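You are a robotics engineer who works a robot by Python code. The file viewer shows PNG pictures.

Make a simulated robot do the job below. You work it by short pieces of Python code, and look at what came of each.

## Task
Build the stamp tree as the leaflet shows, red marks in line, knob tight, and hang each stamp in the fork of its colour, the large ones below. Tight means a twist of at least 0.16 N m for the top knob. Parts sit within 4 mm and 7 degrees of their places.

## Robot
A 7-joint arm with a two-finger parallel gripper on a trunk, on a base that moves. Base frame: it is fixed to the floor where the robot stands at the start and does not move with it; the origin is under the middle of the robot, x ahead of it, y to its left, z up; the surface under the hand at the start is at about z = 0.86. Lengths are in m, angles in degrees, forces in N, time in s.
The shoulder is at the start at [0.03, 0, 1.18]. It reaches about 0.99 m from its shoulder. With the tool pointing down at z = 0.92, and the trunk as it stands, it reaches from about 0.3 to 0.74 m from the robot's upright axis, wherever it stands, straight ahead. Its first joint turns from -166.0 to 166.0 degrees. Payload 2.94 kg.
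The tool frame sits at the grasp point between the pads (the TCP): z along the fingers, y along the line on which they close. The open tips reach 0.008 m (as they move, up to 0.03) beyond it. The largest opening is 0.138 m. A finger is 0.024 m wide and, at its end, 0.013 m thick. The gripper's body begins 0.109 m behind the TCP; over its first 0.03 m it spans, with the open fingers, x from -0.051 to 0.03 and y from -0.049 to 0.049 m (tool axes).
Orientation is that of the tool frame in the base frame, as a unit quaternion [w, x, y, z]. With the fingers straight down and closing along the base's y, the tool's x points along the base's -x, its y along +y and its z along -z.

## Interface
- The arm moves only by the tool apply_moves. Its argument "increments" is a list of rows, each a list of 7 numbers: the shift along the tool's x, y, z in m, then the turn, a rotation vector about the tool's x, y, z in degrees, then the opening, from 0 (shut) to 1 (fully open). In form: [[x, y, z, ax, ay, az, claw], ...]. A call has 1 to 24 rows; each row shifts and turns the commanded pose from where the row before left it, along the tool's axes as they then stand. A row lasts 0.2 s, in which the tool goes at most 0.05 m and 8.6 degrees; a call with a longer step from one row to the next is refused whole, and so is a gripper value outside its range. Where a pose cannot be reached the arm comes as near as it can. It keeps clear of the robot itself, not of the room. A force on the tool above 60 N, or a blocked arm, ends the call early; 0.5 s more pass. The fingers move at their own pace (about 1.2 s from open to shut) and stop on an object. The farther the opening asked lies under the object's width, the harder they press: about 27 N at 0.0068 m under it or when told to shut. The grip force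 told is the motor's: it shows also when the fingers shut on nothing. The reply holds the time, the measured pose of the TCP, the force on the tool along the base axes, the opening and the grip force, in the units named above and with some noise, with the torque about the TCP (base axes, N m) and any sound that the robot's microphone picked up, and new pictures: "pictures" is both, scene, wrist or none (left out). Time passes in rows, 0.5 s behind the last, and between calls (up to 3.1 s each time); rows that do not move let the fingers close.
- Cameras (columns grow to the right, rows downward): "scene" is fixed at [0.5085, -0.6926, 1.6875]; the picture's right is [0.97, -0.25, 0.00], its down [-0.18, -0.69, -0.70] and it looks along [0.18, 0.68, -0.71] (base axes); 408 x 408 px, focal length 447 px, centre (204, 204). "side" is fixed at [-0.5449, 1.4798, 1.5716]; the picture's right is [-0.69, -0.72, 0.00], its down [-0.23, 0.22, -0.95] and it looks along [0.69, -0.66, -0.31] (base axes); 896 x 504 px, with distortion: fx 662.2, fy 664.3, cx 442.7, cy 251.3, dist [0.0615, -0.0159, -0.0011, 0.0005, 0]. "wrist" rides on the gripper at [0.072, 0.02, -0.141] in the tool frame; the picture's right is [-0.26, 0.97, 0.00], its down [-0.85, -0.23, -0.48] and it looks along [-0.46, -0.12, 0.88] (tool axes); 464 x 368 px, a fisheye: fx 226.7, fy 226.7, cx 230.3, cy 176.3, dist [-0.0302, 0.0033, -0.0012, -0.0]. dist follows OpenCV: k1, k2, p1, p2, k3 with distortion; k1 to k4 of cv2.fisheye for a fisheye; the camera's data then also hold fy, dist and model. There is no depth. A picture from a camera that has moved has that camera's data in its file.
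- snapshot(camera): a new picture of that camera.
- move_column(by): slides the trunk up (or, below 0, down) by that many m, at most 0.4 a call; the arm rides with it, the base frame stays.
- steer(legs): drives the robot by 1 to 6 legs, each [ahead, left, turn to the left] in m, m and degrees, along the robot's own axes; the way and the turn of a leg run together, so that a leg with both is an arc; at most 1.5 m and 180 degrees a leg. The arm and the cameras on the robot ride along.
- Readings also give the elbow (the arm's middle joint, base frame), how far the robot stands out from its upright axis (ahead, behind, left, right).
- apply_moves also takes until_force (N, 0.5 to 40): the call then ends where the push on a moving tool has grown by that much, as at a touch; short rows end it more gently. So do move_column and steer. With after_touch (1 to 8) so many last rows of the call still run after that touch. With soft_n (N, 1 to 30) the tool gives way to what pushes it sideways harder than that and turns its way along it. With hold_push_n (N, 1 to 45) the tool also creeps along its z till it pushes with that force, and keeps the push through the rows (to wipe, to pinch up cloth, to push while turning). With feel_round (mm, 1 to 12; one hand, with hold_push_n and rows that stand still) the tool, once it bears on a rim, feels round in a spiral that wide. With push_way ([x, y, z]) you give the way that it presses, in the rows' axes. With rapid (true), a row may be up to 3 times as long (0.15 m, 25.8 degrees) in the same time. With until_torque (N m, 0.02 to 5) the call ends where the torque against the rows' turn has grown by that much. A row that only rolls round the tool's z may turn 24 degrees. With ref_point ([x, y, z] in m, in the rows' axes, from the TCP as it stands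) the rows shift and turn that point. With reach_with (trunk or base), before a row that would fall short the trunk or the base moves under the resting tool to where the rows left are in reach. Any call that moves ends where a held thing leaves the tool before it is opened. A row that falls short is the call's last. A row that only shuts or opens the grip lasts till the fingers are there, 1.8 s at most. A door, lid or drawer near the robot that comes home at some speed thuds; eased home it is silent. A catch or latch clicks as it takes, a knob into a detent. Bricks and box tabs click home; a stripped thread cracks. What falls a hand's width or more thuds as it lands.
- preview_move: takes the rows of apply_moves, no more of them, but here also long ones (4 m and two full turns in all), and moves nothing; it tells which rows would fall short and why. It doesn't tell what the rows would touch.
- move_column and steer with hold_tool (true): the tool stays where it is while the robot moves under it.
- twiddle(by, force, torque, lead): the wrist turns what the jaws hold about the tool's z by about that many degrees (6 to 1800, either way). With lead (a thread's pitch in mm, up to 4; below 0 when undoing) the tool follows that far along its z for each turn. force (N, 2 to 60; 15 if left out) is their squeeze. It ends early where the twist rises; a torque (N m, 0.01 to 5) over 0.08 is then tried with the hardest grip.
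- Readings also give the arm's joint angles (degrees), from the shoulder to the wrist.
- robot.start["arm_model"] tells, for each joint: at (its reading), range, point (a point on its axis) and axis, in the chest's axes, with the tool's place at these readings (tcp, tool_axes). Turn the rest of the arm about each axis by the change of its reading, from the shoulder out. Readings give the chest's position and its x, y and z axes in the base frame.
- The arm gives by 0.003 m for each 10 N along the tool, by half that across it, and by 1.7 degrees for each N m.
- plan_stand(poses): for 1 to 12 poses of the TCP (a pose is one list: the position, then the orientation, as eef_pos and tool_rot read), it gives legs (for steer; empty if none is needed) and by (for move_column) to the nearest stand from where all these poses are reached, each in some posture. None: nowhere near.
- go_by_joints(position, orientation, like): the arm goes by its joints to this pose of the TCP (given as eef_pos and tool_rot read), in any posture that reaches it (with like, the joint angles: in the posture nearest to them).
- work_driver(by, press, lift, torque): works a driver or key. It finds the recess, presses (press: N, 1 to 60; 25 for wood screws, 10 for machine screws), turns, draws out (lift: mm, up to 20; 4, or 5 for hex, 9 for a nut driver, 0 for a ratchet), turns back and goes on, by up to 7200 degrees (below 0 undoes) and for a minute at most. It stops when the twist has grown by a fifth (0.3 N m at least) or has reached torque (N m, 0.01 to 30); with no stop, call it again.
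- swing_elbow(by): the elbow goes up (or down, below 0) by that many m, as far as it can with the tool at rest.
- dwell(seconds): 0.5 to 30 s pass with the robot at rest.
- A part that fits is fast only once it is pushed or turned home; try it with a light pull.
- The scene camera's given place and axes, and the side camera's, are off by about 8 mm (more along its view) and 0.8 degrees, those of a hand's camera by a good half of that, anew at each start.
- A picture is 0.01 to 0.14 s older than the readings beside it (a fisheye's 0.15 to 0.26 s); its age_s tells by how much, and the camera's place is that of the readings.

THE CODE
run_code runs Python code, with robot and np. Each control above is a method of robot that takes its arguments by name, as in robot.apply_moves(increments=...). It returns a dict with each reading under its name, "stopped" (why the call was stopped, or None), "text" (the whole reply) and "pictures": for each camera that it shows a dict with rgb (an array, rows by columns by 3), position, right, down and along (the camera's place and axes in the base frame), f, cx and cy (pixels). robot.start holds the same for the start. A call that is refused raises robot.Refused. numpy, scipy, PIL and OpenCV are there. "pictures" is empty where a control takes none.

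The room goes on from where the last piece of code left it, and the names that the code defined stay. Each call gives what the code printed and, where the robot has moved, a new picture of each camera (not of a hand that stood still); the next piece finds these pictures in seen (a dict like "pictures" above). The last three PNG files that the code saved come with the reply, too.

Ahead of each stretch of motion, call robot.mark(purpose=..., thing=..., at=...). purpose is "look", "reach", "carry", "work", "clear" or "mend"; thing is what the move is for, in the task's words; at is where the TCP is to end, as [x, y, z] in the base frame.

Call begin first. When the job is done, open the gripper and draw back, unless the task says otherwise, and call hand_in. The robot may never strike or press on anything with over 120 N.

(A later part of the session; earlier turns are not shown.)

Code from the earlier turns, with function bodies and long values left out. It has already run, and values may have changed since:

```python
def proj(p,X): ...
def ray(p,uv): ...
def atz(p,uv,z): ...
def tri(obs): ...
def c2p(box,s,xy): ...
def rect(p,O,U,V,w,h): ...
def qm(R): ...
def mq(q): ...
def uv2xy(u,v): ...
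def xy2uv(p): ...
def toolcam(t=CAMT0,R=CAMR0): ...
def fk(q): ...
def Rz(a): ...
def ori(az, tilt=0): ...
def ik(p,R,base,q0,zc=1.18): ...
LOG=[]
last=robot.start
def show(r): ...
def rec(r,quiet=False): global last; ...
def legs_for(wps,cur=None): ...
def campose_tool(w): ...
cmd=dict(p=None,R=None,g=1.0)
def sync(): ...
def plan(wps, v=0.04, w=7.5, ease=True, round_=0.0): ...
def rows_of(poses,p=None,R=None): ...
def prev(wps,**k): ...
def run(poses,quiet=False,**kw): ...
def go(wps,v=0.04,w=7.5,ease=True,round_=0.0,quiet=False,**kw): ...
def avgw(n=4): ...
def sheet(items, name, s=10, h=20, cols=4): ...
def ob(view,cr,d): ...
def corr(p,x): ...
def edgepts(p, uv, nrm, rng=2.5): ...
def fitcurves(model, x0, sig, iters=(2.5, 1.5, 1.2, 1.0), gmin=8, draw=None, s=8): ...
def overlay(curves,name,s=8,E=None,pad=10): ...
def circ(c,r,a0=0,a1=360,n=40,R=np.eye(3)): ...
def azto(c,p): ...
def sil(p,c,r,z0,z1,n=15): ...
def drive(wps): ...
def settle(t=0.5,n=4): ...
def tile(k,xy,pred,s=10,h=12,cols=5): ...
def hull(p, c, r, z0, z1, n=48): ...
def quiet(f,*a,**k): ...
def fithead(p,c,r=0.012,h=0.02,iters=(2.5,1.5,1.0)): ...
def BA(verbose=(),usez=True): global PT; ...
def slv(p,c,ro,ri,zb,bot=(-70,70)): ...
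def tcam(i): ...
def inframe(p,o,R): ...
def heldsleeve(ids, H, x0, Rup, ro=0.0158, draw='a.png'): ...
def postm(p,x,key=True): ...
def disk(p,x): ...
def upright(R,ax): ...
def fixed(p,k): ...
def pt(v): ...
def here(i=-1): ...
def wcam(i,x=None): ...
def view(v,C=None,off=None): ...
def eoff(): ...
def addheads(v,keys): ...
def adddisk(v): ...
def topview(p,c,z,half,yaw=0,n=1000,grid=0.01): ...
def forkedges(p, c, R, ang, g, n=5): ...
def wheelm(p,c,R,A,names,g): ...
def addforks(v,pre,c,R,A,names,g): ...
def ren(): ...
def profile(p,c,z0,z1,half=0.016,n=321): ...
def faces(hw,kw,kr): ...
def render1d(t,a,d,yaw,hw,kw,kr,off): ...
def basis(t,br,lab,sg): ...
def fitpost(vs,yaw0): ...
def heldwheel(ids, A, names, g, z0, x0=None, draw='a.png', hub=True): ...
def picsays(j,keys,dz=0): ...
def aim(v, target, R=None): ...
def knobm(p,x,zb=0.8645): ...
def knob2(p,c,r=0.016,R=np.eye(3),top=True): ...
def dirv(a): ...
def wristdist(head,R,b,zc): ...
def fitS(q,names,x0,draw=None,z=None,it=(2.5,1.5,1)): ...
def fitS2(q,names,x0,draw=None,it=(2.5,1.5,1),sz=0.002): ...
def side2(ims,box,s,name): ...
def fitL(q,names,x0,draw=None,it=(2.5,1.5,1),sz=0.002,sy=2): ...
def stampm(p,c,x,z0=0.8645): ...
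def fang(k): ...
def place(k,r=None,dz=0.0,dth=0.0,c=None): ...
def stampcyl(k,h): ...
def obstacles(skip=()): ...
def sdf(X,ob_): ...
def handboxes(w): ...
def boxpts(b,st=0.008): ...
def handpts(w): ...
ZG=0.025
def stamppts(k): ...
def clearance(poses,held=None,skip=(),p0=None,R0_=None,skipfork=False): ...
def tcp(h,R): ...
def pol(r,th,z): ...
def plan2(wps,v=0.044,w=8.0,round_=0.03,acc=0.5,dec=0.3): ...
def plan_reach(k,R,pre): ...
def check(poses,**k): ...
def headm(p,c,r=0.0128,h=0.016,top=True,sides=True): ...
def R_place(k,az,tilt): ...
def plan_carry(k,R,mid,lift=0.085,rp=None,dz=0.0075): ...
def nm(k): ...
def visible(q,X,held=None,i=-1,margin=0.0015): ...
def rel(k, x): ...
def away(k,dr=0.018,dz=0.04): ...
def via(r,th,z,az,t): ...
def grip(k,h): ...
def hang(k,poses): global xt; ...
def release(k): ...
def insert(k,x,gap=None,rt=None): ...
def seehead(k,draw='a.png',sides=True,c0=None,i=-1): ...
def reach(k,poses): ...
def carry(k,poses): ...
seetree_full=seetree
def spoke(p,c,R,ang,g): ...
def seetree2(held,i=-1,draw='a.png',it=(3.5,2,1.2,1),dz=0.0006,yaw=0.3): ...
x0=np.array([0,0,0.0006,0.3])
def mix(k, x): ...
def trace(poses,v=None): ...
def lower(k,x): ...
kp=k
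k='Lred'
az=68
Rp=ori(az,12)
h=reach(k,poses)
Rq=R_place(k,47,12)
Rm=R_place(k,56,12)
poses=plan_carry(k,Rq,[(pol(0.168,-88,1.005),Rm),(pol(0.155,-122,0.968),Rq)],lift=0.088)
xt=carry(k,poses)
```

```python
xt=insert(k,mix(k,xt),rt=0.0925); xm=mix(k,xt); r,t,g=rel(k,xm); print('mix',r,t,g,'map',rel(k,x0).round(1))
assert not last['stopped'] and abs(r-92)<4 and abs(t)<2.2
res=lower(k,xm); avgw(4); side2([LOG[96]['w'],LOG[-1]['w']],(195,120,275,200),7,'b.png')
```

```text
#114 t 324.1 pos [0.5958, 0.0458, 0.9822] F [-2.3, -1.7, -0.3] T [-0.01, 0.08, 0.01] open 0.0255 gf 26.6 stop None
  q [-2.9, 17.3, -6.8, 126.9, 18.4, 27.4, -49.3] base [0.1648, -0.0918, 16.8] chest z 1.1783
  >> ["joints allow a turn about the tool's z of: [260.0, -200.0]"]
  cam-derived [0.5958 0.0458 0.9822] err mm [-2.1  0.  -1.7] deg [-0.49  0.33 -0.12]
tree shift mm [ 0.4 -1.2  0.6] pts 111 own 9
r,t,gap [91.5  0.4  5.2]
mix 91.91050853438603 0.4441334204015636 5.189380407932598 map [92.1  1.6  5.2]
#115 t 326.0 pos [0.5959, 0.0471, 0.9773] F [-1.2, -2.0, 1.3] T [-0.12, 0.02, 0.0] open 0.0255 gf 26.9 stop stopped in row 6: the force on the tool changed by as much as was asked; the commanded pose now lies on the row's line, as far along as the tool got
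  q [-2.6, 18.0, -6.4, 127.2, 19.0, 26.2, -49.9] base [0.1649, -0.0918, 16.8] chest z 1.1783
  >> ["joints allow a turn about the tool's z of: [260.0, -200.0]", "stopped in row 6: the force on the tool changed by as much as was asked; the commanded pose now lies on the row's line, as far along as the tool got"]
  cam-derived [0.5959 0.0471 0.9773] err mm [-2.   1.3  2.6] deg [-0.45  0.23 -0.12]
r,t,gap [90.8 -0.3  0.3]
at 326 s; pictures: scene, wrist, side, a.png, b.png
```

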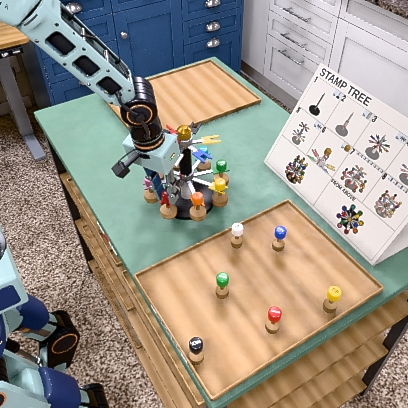

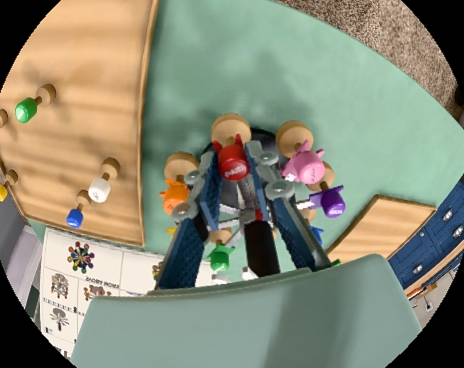

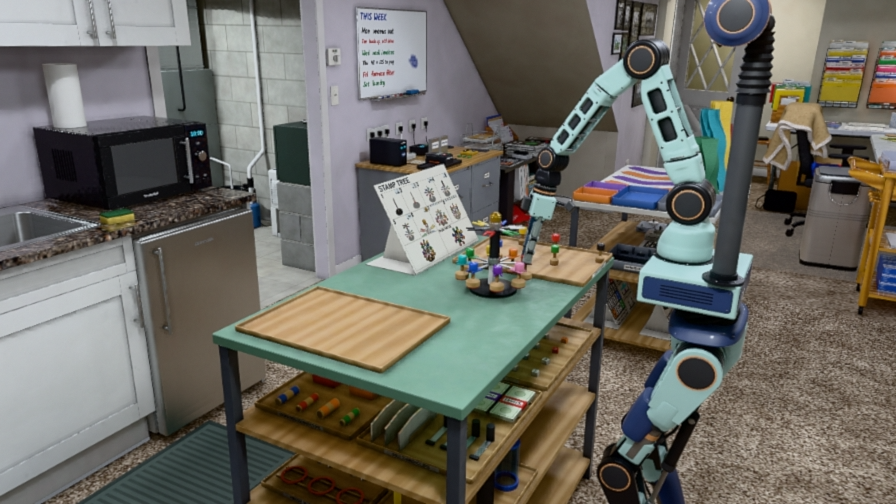

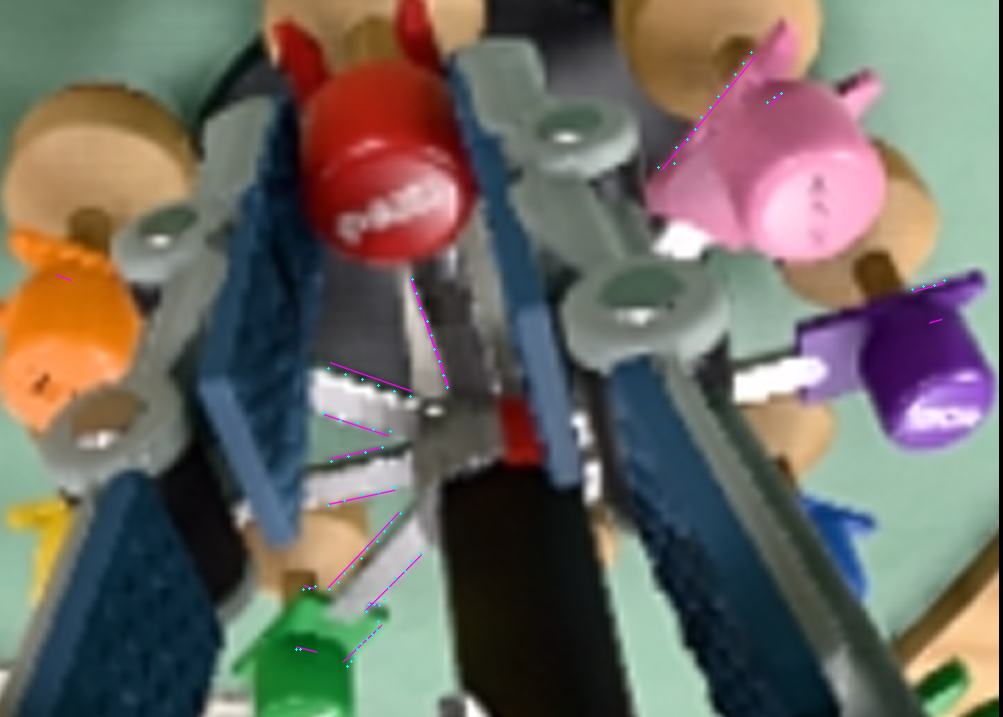

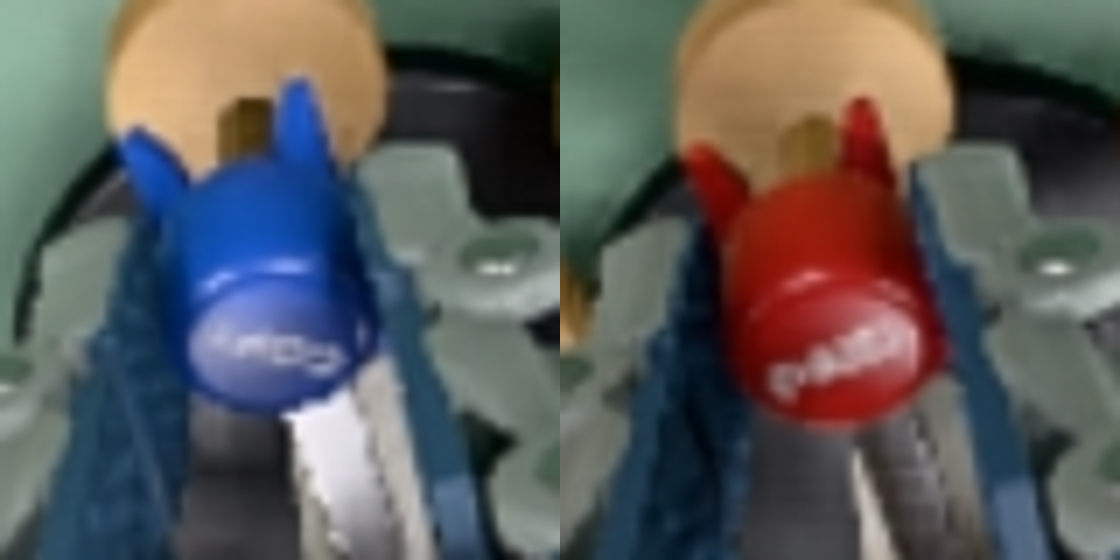

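```python
release(k)
kp=k;k='Swhite'; Rp=ori(54,12)
poses=plan_reach(k,Rp,[away(kp,0.022,0.04),via(0.15,255,0.997,50,12)]); check(poses,skip=(k,)); trace(poses,np.array([0,0,ZG]))
```

```text
F [0.0, -0.3, 0.7] open 0.0439
([('Lred', (0.0081, 0)), ('forkLred', (0.0137, 0)), ('forkSwhite', (0.0142, 0)), ('Lorange', (0.0203, 0))], 'wrist 0.374..0.508', 9)
every row is in reach
(0.101 -132 0.970) (0.117 -126 0.992) (0.139 -110 0.996) (0.155 -96 0.991) (0.171 -82 0.982) (0.192 -72 0.972) (0.198 -68 0.948) (0.195 -67 0.927) (0.194 -66 0.918) 
at 327 s; pictures: scene, wrist, side, b.png
```

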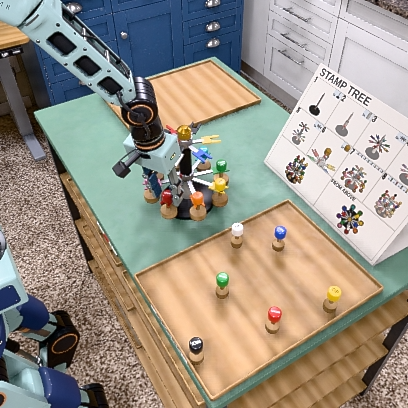

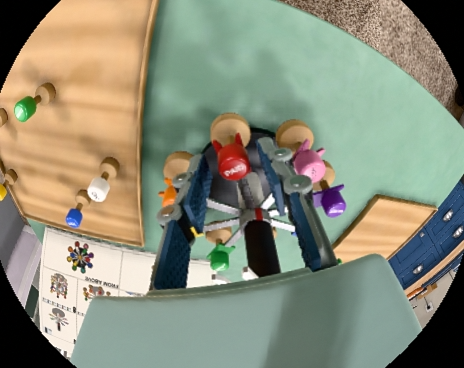

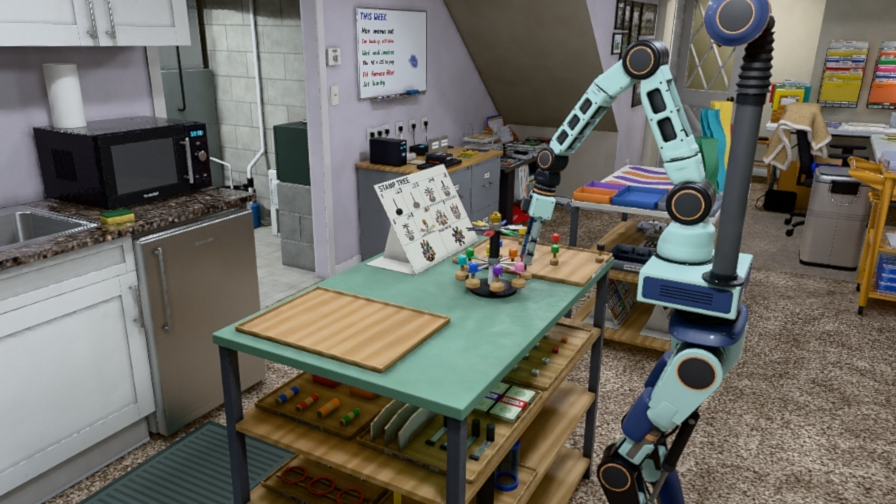

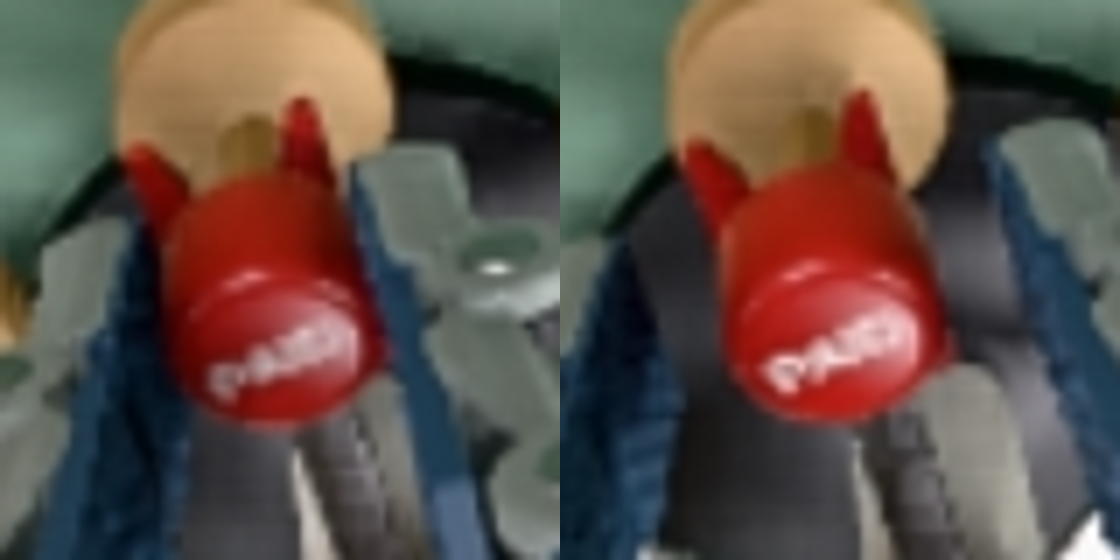

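```python
h=reach(k,poses)
```

```text
#117 t 329.0 pos [0.735, -0.0645, 0.9408] F [0.1, 0.5, 0.2] T [-0.01, -0.01, 0.01] open 0.0439 gf 0.0 stop None
  q [15.7, 37.6, -5.8, 100.3, 22.7, 37.8, -74.7] base [0.1648, -0.0918, 16.8] chest z 1.1783
  >> ['mean force: [-0.09, -0.25, -0.42]', "joints allow a turn about the tool's z of: [280.0, -160.0]"]
  cam-derived [ 0.735  -0.0645  0.9408] err mm [-0.5 -0.5 -1.2] deg [ 0.   -0.11 -0.05]
head seen [ 0.7362 -0.0609  0.9176] vs map mm [-2.4 -1.1  0. ] in tool mm [ 1.3  1.2 23.5]
at 329 s; pictures: scene, wrist, side, a.png
```

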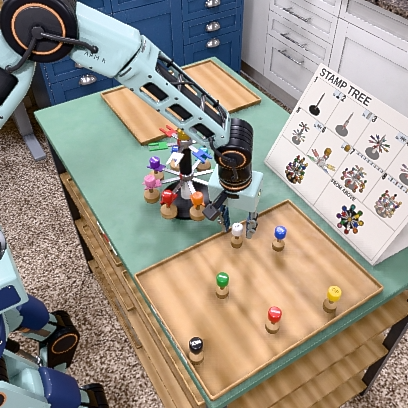

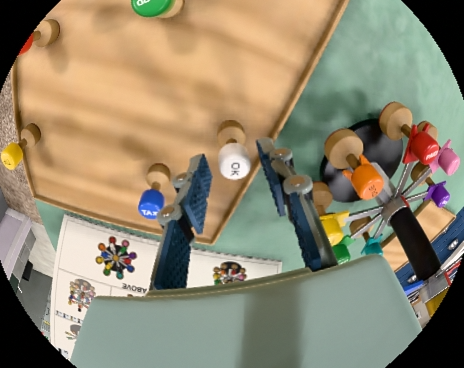

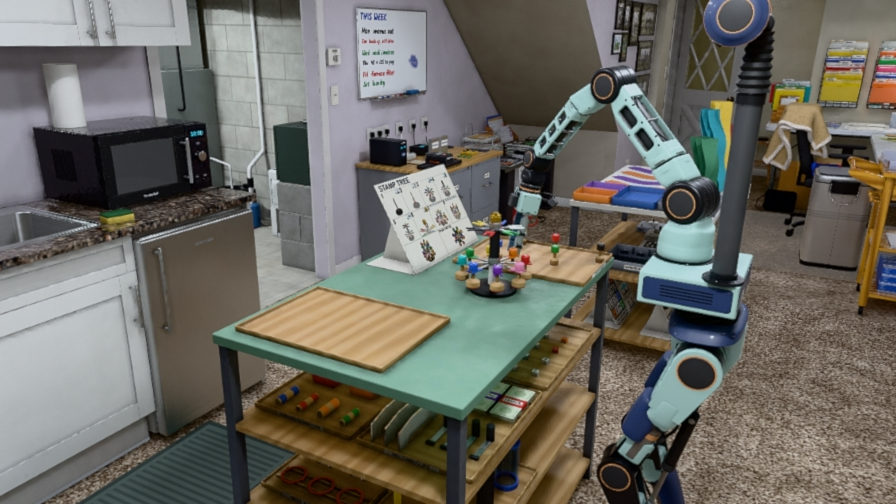

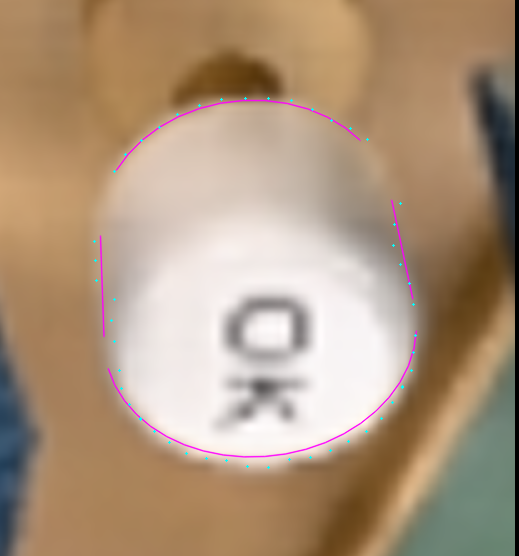

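```python
grip(k,h)
Rq=R_place(k,54,12)
poses=plan_carry(k,Rq,[(pol(0.165,-88,1.045),Rq),(pol(0.135,-118,1.066),Rq)],lift=0.07,dz=0.0065); check(poses,held=k); trace(poses)
```

```text
#118 t 329.9 pos [0.7347, -0.0642, 0.9439] F [0.6, -0.5, 0.1] T [0.01, 0.0, -0.01] open 0.0252 gf 27.3 stop None
  q [15.7, 37.2, -5.8, 100.5, 22.6, 37.9, -74.6] base [0.1648, -0.0918, 16.8] chest z 1.1783
  >> ["joints allow a turn about the tool's z of: [280.0, -160.0]"]
  cam-derived [ 0.7347 -0.0642  0.9439] err mm [-0.2 -0.4  0.8] deg [ 0.   -0.11 -0.05]
in hand mm [ 0.4  0.2 26.8] from before [ 2.   0.8 26.5]
([('forkSwhite', (0.0086, 8)), ('forkSblue', (0.0494, 8)), ('forkSgreen', (0.0496, 8)), ('Lred', (0.0499, 8))], 'wrist 0.411..0.512', 9)
every row is in reach
(0.194 -67 0.937) (0.194 -67 0.975) (0.182 -73 1.006) (0.169 -83 1.031) (0.154 -95 1.048) (0.139 -110 1.059) (0.123 -119 1.064) (0.105 -124 1.064) (0.097 -126 1.064)
at 330 s; pictures: scene, wrist, side, b.png
```

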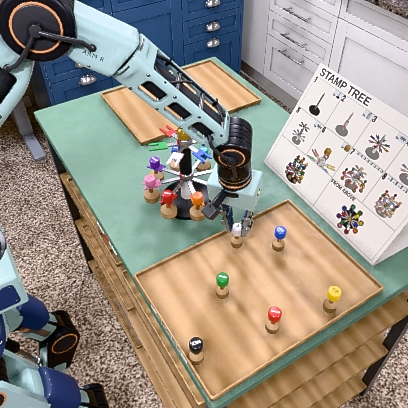

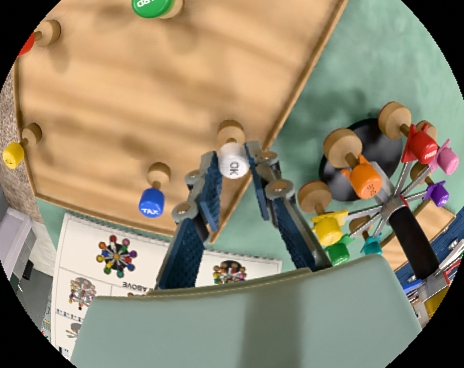

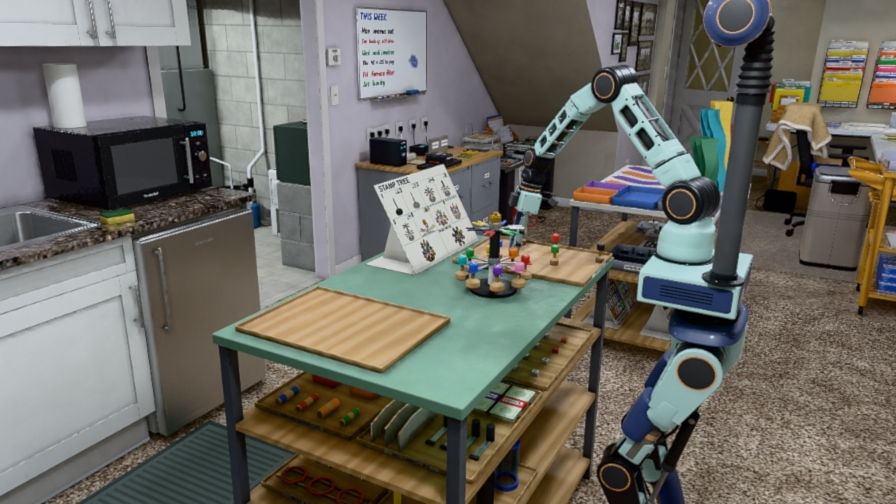

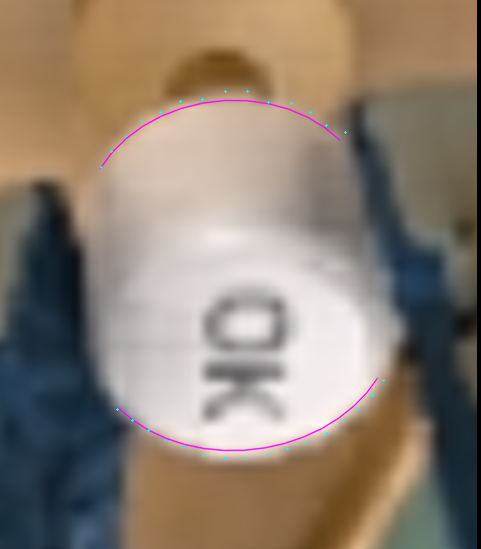

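```python
xt=carry(k,poses); print('map',rel(k,x0).round(1),'mix',rel(k,mix(k,xt)).round(1)); xf=seetree_full(k,draw='b.png'); print('full',rel(k,xf).round(1))
```

```text
#119 t 332.2 pos [0.6027, 0.0361, 1.0877] F [0.6, 0.2, -0.5] T [0.02, 0.01, -0.01] open 0.0252 gf 27.0 stop None
  q [2.4, 6.8, -3.9, 119.3, 12.2, 45.7, -51.2] base [0.1648, -0.0918, 16.8] chest z 1.1783
  >> ['mean force: [0.24, 0.62, -0.21]', "joints allow a turn about the tool's z of: [230.0, -120.0]"]
  cam-derived [0.6027 0.0361 1.0877] err mm [ 1.1  0.5 -2.4] deg [-0.   -0.   -0.05]
tree shift mm [2.2 1.8 0.6] pts 102 own 18
in hand now [ 0.8  0.8 26.8] assumed [ 1.2  0.4 26.7]
r,t,gap [98.7 -0.6  3.5]
map [96.   0.1  3.5] mix [96.8 -0.6  3.5]
tree shift mm [0.1 0.4 1.5] yaw 2.09 pts 126
full [96.3 -2.7  2.6]
at 332 s; pictures: scene, wrist, side, a.png, c.png, b.png
```

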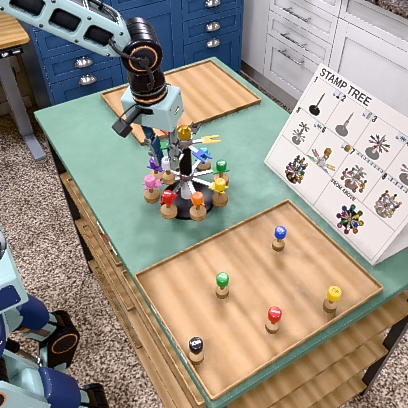

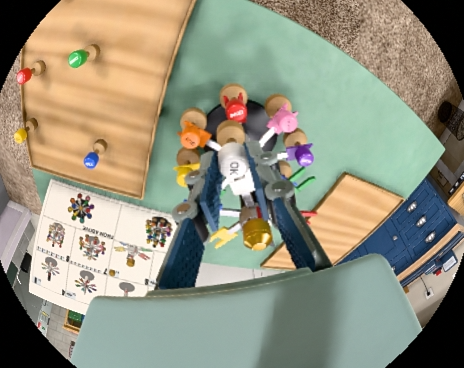

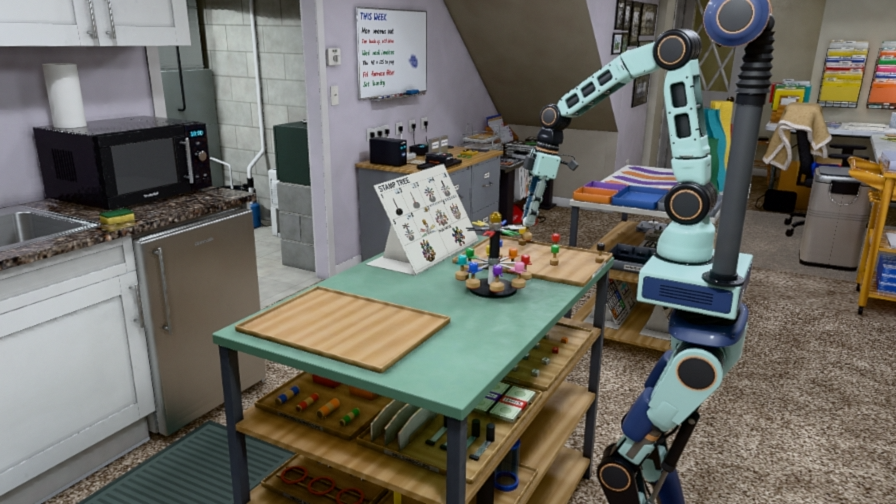

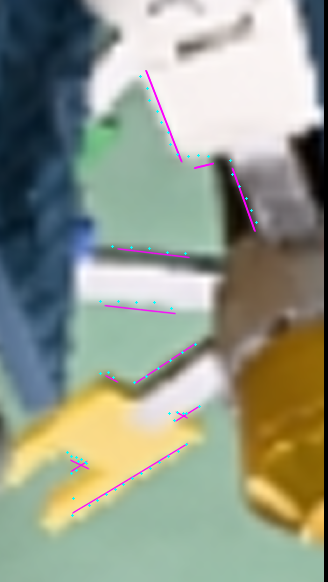

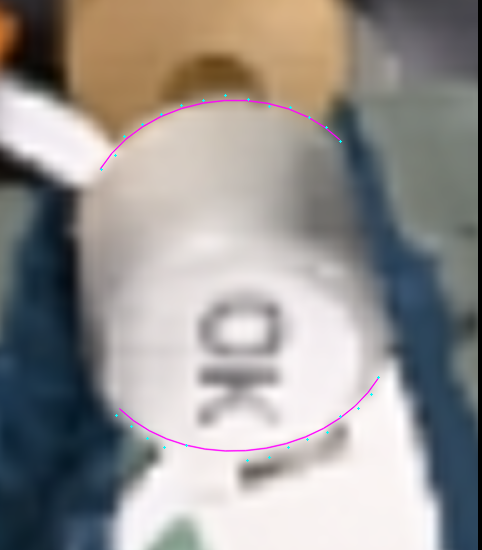

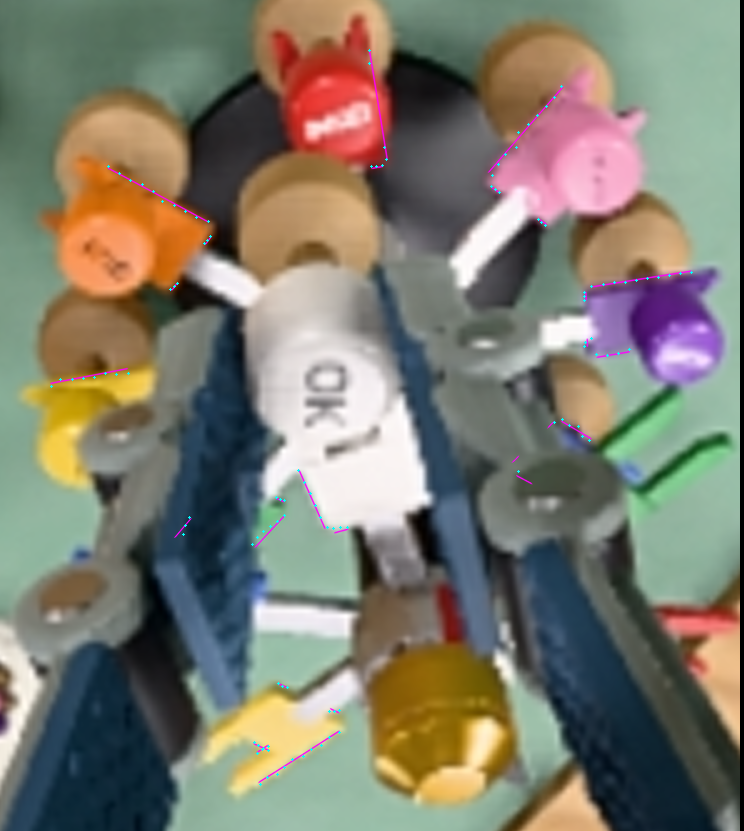

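```python
xm=mix(k,xt); xm[:2]+=dirv(fang(k)+90)[:2]*0.0005; print(rel(k,xm))
xt=insert(k,xm,rt=0.0663); xm=mix(k,xt); r,t,g=rel(k,xm); print('mix',r,t,g,'map',rel(k,x0).round(1))
side2([LOG[96]['w'],LOG[-1]['w']],(195,120,275,200),7,'b.png')
assert not last['stopped'] and abs(r-66)<4 and abs(t)<2.2
res=lower(k,xm); avgw(4); side2([LOG[96]['w'],LOG[-1]['w']],(195,120,275,200),7,'b.png')
```

```text
[96.7929 -1.1011  3.4548]
#120 t 334.0 pos [0.6192, 0.0599, 1.0897] F [0.0, -0.8, -0.1] T [-0.01, 0.05, 0.0] open 0.0252 gf 27.5 stop None
  q [0.5, 9.9, -2.9, 114.7, 11.3, 46.7, -47.5] base [0.1648, -0.0918, 16.8] chest z 1.1783
  >> ["joints allow a turn about the tool's z of: [230.0, -130.0]"]
  cam-derived [0.6192 0.0599 1.0897] err mm [-0.8 -0.1 -3. ] deg [-0.05  0.1  -0.05]
tree shift mm [-0.1  1.6  0.6] pts 83 own 12
r,t,gap [68.3  0.8  5.4]
mix 67.43813742156216 0.8444489347664049 5.447439129883769 map [67.1 -0.2  5.4]
#121 t 335.2 pos [0.6202, 0.0605, 1.0891] F [-1.0, -1.5, 0.3] T [-0.11, 0.05, -0.02] open 0.0252 gf 26.5 stop stopped in row 3: the force on the tool changed by as much as was asked; the commanded pose now lies on the row's line, as far along as the tool got
  q [0.4, 10.0, -2.9, 114.8, 11.2, 46.6, -47.3] base [0.1648, -0.0918, 16.8] chest z 1.1783
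  >> ["joints allow a turn about the tool's z of: [230.0, -130.0]", "stopped in row 3: the force on the tool changed by as much as was asked; the commanded pose now lies on the row's line, as far along as the tool got"]
  cam-derived [0.6202 0.0605 1.0891] err mm [-0.2 -1.1  5.9] deg [-0.    0.25 -0.03]
r,t,gap [66.4  1.2  4.8]
at 335 s; pictures: scene, wrist, side, a.png, b.png
```

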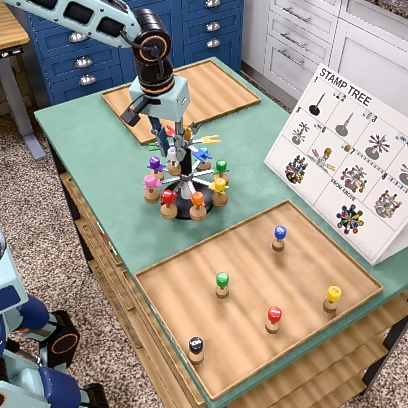

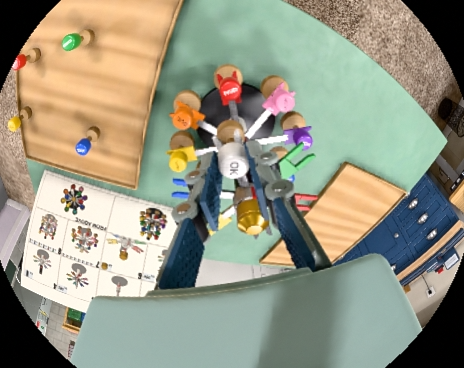

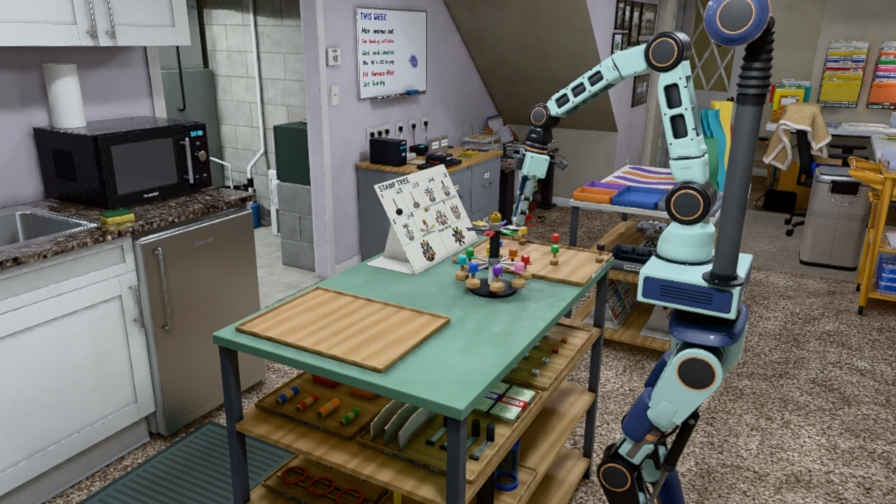

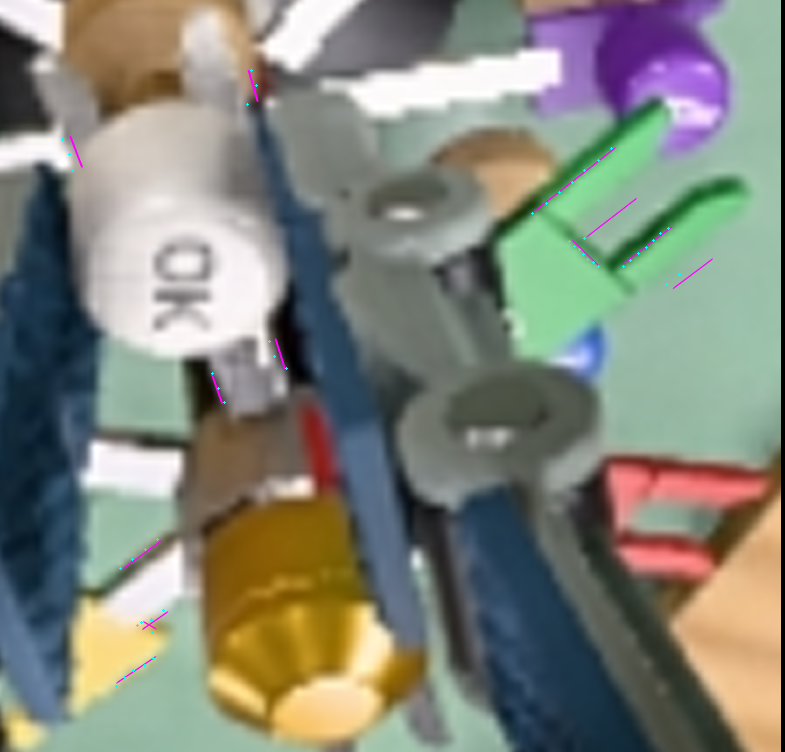

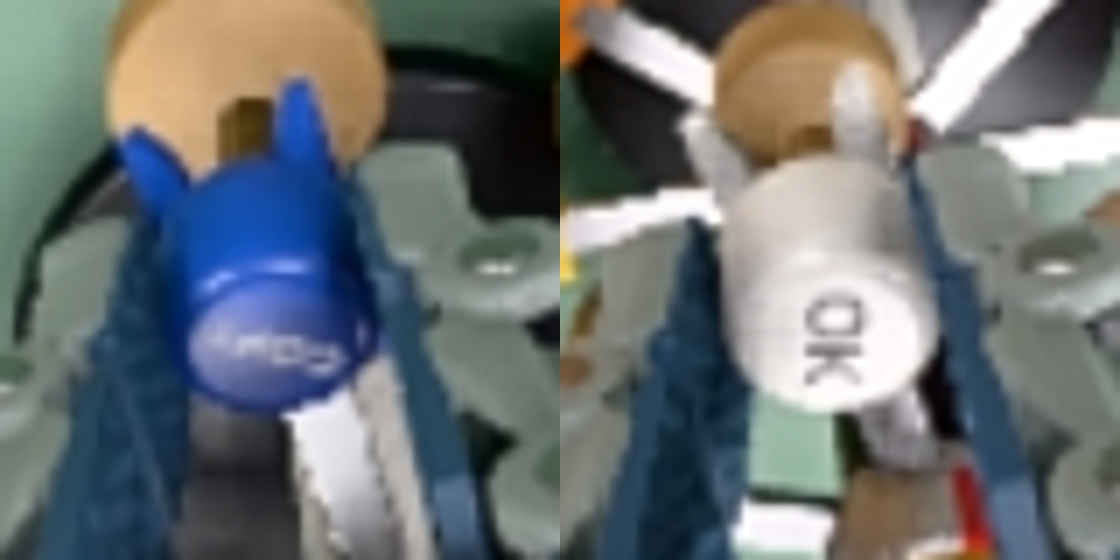

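```python
c=cmd['p'].copy(); d=dirv(fang(k))*0.0007
res=go([(c+d-[0,0,0.002],None,None),(c+d-[0,0,0.0095],None,None)],v=0.0018,ease=False,until_force=2.2)
print(rel(k,xm).round(1)); avgw(4); side2([LOG[96]['w'],LOG[-1]['w']],(195,120,275,200),7,'b.png')
```

```text
#122 t 336.8 pos [0.6207, 0.0603, 1.0849] F [-1.6, -3.3, -0.1] T [-0.11, 0.04, -0.01] open 0.0252 gf 27.1 stop stopped in row 6: the force on the tool changed by as much as was asked; the commanded pose now lies on the row's line, as far along as the tool got
  q [0.5, 10.4, -2.8, 115.3, 11.4, 45.7, -47.6] base [0.1648, -0.0918, 16.8] chest z 1.1782
  >> ["joints allow a turn about the tool's z of: [230.0, -130.0]", "stopped in row 6: the force on the tool changed by as much as was asked; the commanded pose now lies on the row's line, as far along as the tool got"]
  cam-derived [0.6207 0.0603 1.0849] err mm [0.9 0.4 5.3] deg [ 0.05 -0.1  -0.01]
[66.2  1.8  0.7]
at 337 s; pictures: scene, wrist, side, b.png
```

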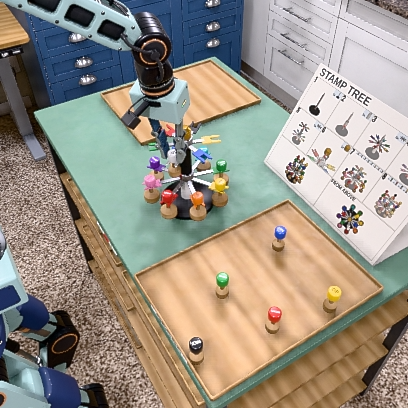

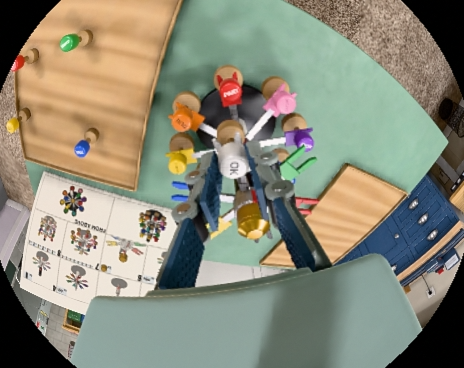

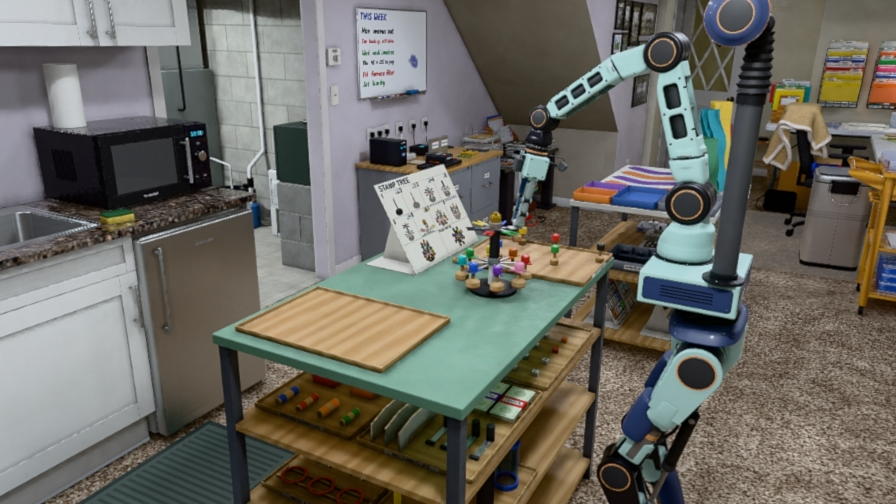

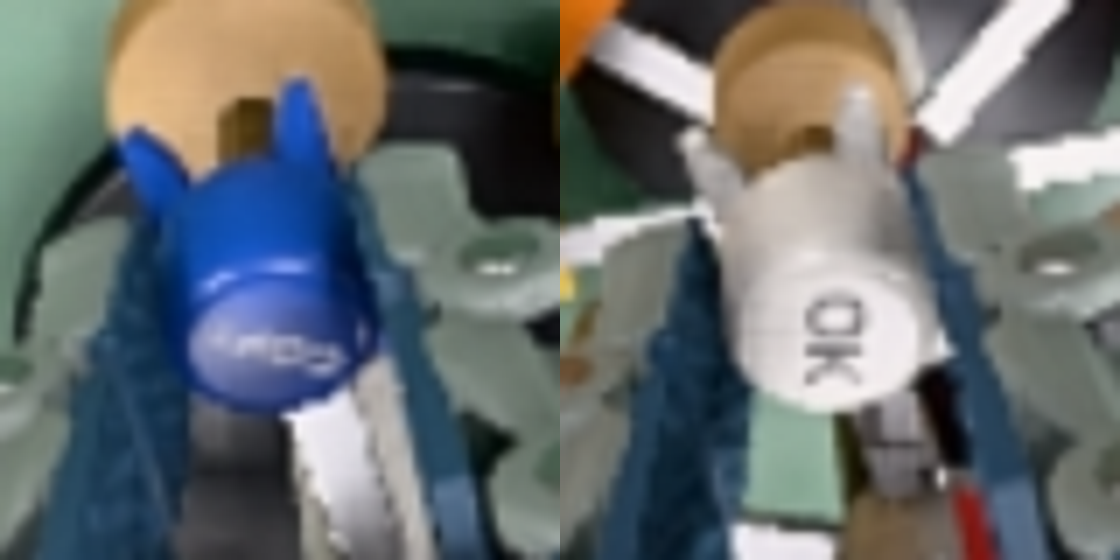

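```python
release(k)
kp=k;k='Sblack'; Rp=ori(54,12)
poses=plan_reach(k,Rp,[away(kp,0.022,0.04),via(0.16,245,1.085,54,12)]); check(poses,skip=(k,)); trace(poses,np.array([0,0,ZG]))
```

```text
F [0.5, 0.4, 0.4] open 0.0442
([('Swhite', (0.0083, 0)), ('forkSwhite', (0.0161, 0)), ('forkSblue', (0.0262, 0)), ('forkSgreen', (0.0271, 0))], 'wrist 0.399..0.450', 14)
every row is in reach
(0.074 -124 1.077) (0.098 -122 1.096) (0.136 -117 1.090) (0.174 -113 1.079) (0.211 -110 1.064) (0.249 -107 1.049) (0.286 -105 1.034) (0.324 -104 1.019) (0.362 -103 1.004) (0.401 -102 0.989) (0.435 -101 0.972) (0.440 -101 0.946) (0.436 -101 0.926) (0.435 -100 0.917)
at 338 s; pictures: scene, wrist, side, b.png
```

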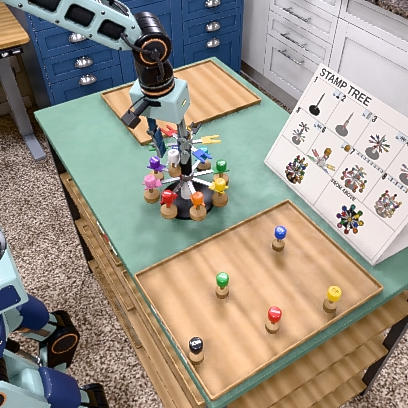

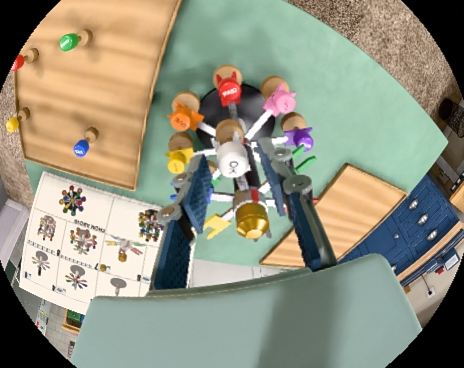

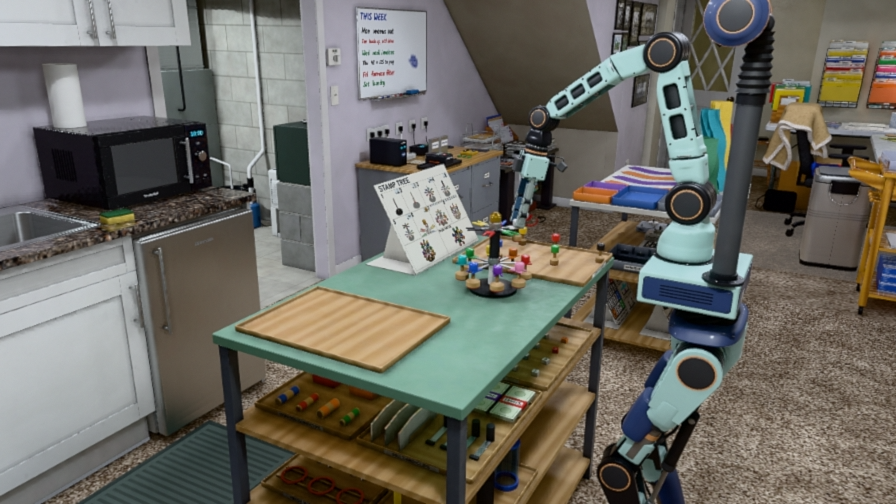

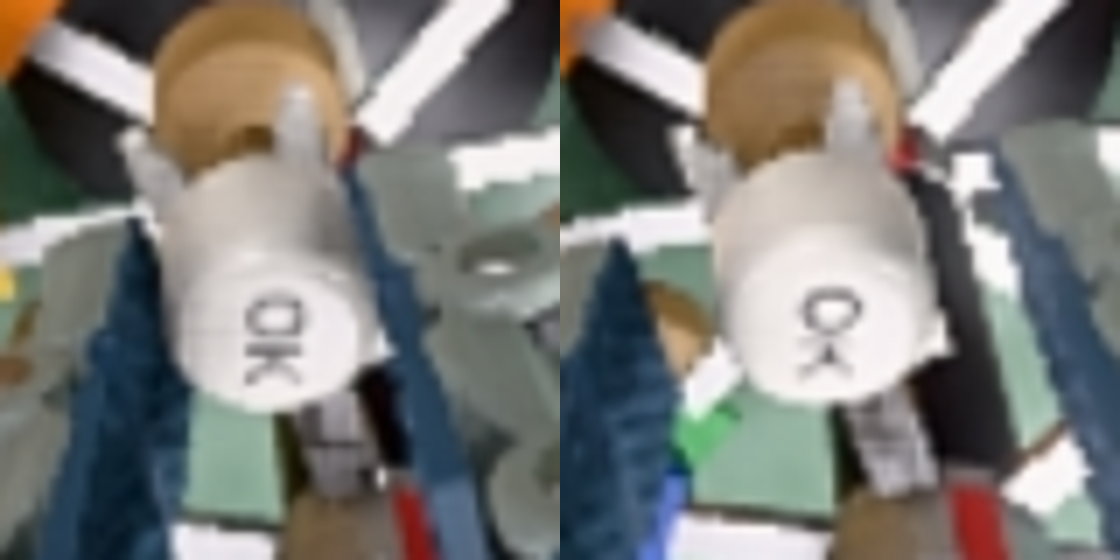

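```python
h=reach(k,poses)
```

```text
#124 t 340.9 pos [0.5763, -0.3121, 0.9415] F [0.6, 0.5, 0.9] T [0.0, -0.01, -0.02] open 0.0442 gf 0.1 stop None
  q [42.3, 31.5, -16.0, 113.7, 32.1, 41.1, -118.6] base [0.1648, -0.0918, 16.8] chest z 1.1783
  >> ['mean force: [0.25, 0.04, -0.42]', "joints allow a turn about the tool's z of: [320.0, -130.0]"]
  cam-derived [ 0.5763 -0.3121  0.9415] err mm [-2.   1.2 -0.4] deg [ 0.06 -0.2  -0.21]
head seen [ 0.5789 -0.3087  0.9175] vs map mm [-2.5  0.4  0. ] in tool mm [ 0.9 -0.  24.4]
at 341 s; pictures: scene, wrist, side, a.png
```

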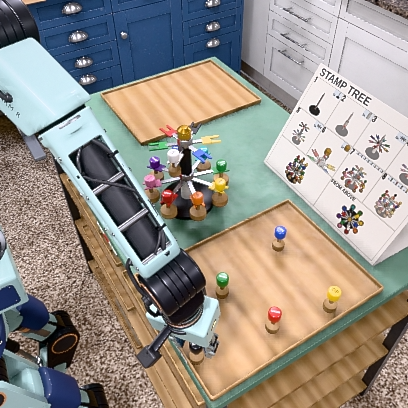

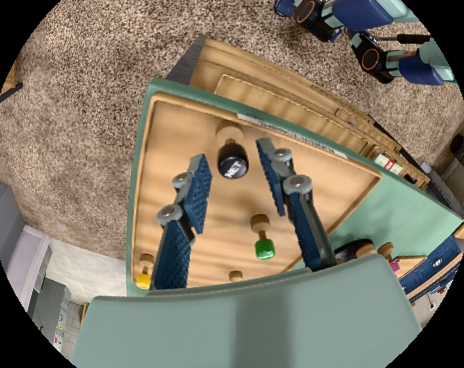

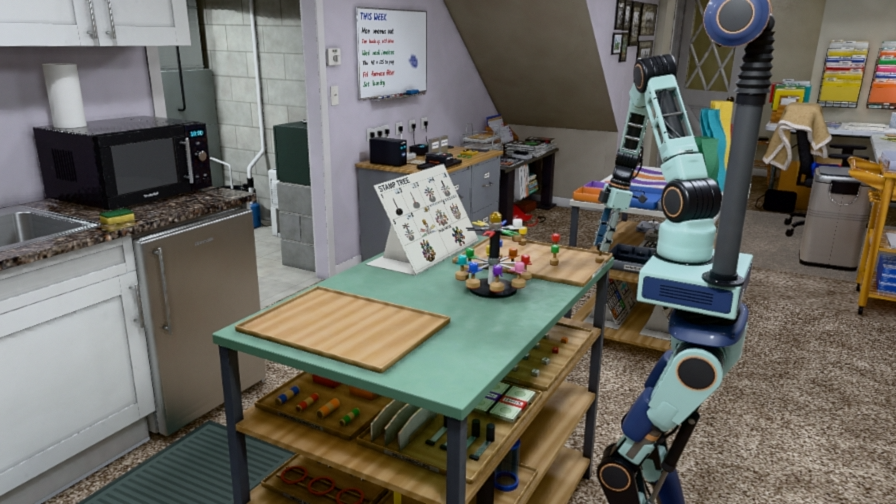

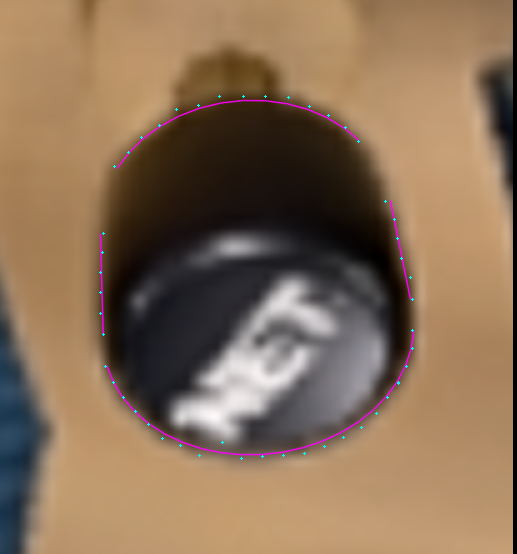

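```python
grip(k,h)
Rq=R_place(k,54,12)
poses=plan_carry(k,Rq,[(pol(0.15,-42,1.068),Rq),(pol(0.135,5,1.068),Rq),(pol(0.127,44,1.066),Rq)],lift=0.07,dz=0.0065); check(poses,held=k); trace(poses)
```

```text
#125 t 341.7 pos [0.5764, -0.312, 0.9415] F [0.1, 0.8, 0.6] T [-0.03, -0.02, -0.02] open 0.0254 gf 26.9 stop None
  q [42.3, 31.5, -16.0, 113.7, 32.1, 41.1, -118.6] base [0.1648, -0.0918, 16.8] chest z 1.1783
  >> ['mean force: [0.05, 0.19, -0.01]', "joints allow a turn about the tool's z of: [320.0, -130.0]"]
  cam-derived [ 0.5764 -0.312   0.9415] err mm [-1.9  1.3 -0.4] deg [ 0.06 -0.2  -0.21]
in hand mm [ 0.   0.6 24.6] from before [ 1.   0.  24.4]
([('forkSblack', (0.007, 17)), ('forkSyellow', (0.0213, 13)), ('Sgreen', (0.0339, 4)), ('forkSblue', (0.0433, 11))], 'wrist 0.446..0.608', 18)
every row is in reach
(0.434 -101 0.938) (0.432 -101 0.976) (0.403 -99 0.995) (0.363 -97 1.004) (0.325 -94 1.013) (0.288 -90 1.022) (0.252 -85 1.031) (0.219 -78 1.040) (0.189 -70 1.049) (0.166 -58 1.058) (0.149 -44 1.067) (0.134 -28 1.068) (0.129 -9 1.068) (0.129 10 1.068) (0.122 29 1.067) (0.118 44 1.066) (0.105 51 1.065) (0.097 54 1.064)
at 342 s; pictures: scene, wrist, side, b.png
```

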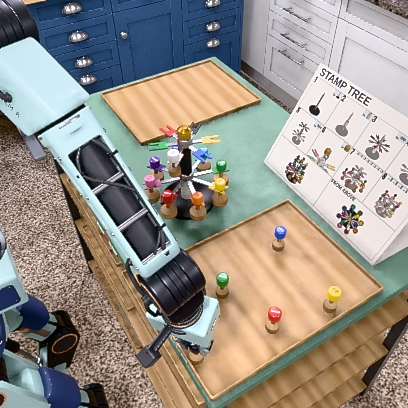

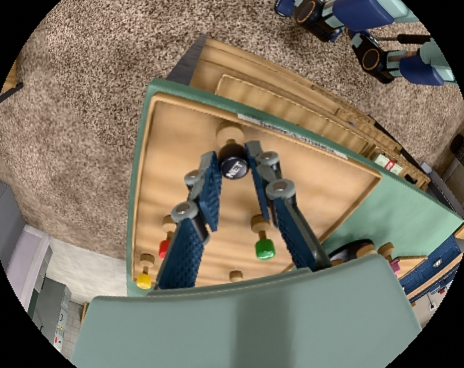

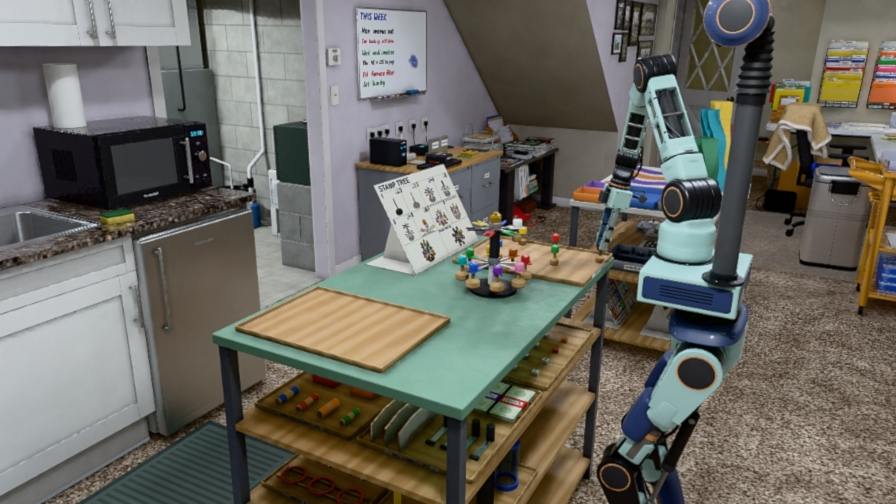

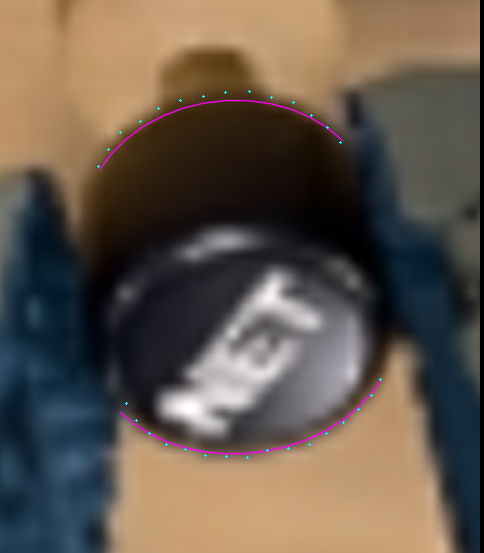

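```python
xt=carry(k,poses); print('map',rel(k,x0).round(1),'mix',rel(k,mix(k,xt)).round(1)); xf=seetree_full(k,draw='b.png'); print('full',rel(k,xf).round(1))
```

```text
#126 t 345.9 pos [0.7151, 0.1946, 1.0875] F [-0.1, -0.1, -0.5] T [-0.03, 0.01, 0.03] open 0.0254 gf 27.1 stop None
  q [-17.4, 30.1, -12.6, 86.3, 15.1, 54.6, -38.3] base [0.1649, -0.0918, 16.8] chest z 1.1771
  >> ['mean force: [0.04, -0.02, -0.37]', "joints allow a turn about the tool's z of: [240.0, -180.0]"]
  cam-derived [0.7151 0.1946 1.0875] err mm [ 0.6  1.5 -0.3] deg [-0.14  0.16  0.31]
tree shift mm [-1.5  1.6  0.6] pts 418 own 65
in hand now [ 0.2  0.5 24.6] assumed [ 0.5  0.4 24.5]
r,t,gap [98.1 -2.2  5.5]
map [98.5 -0.1  5.5] mix [98.4 -2.2  5.5]
tree shift mm [-0.8  0.4  2. ] yaw 1.78 pts 220
full [98.6 -3.5  4.2]
at 346 s; pictures: scene, wrist, side, a.png, c.png, b.png
```

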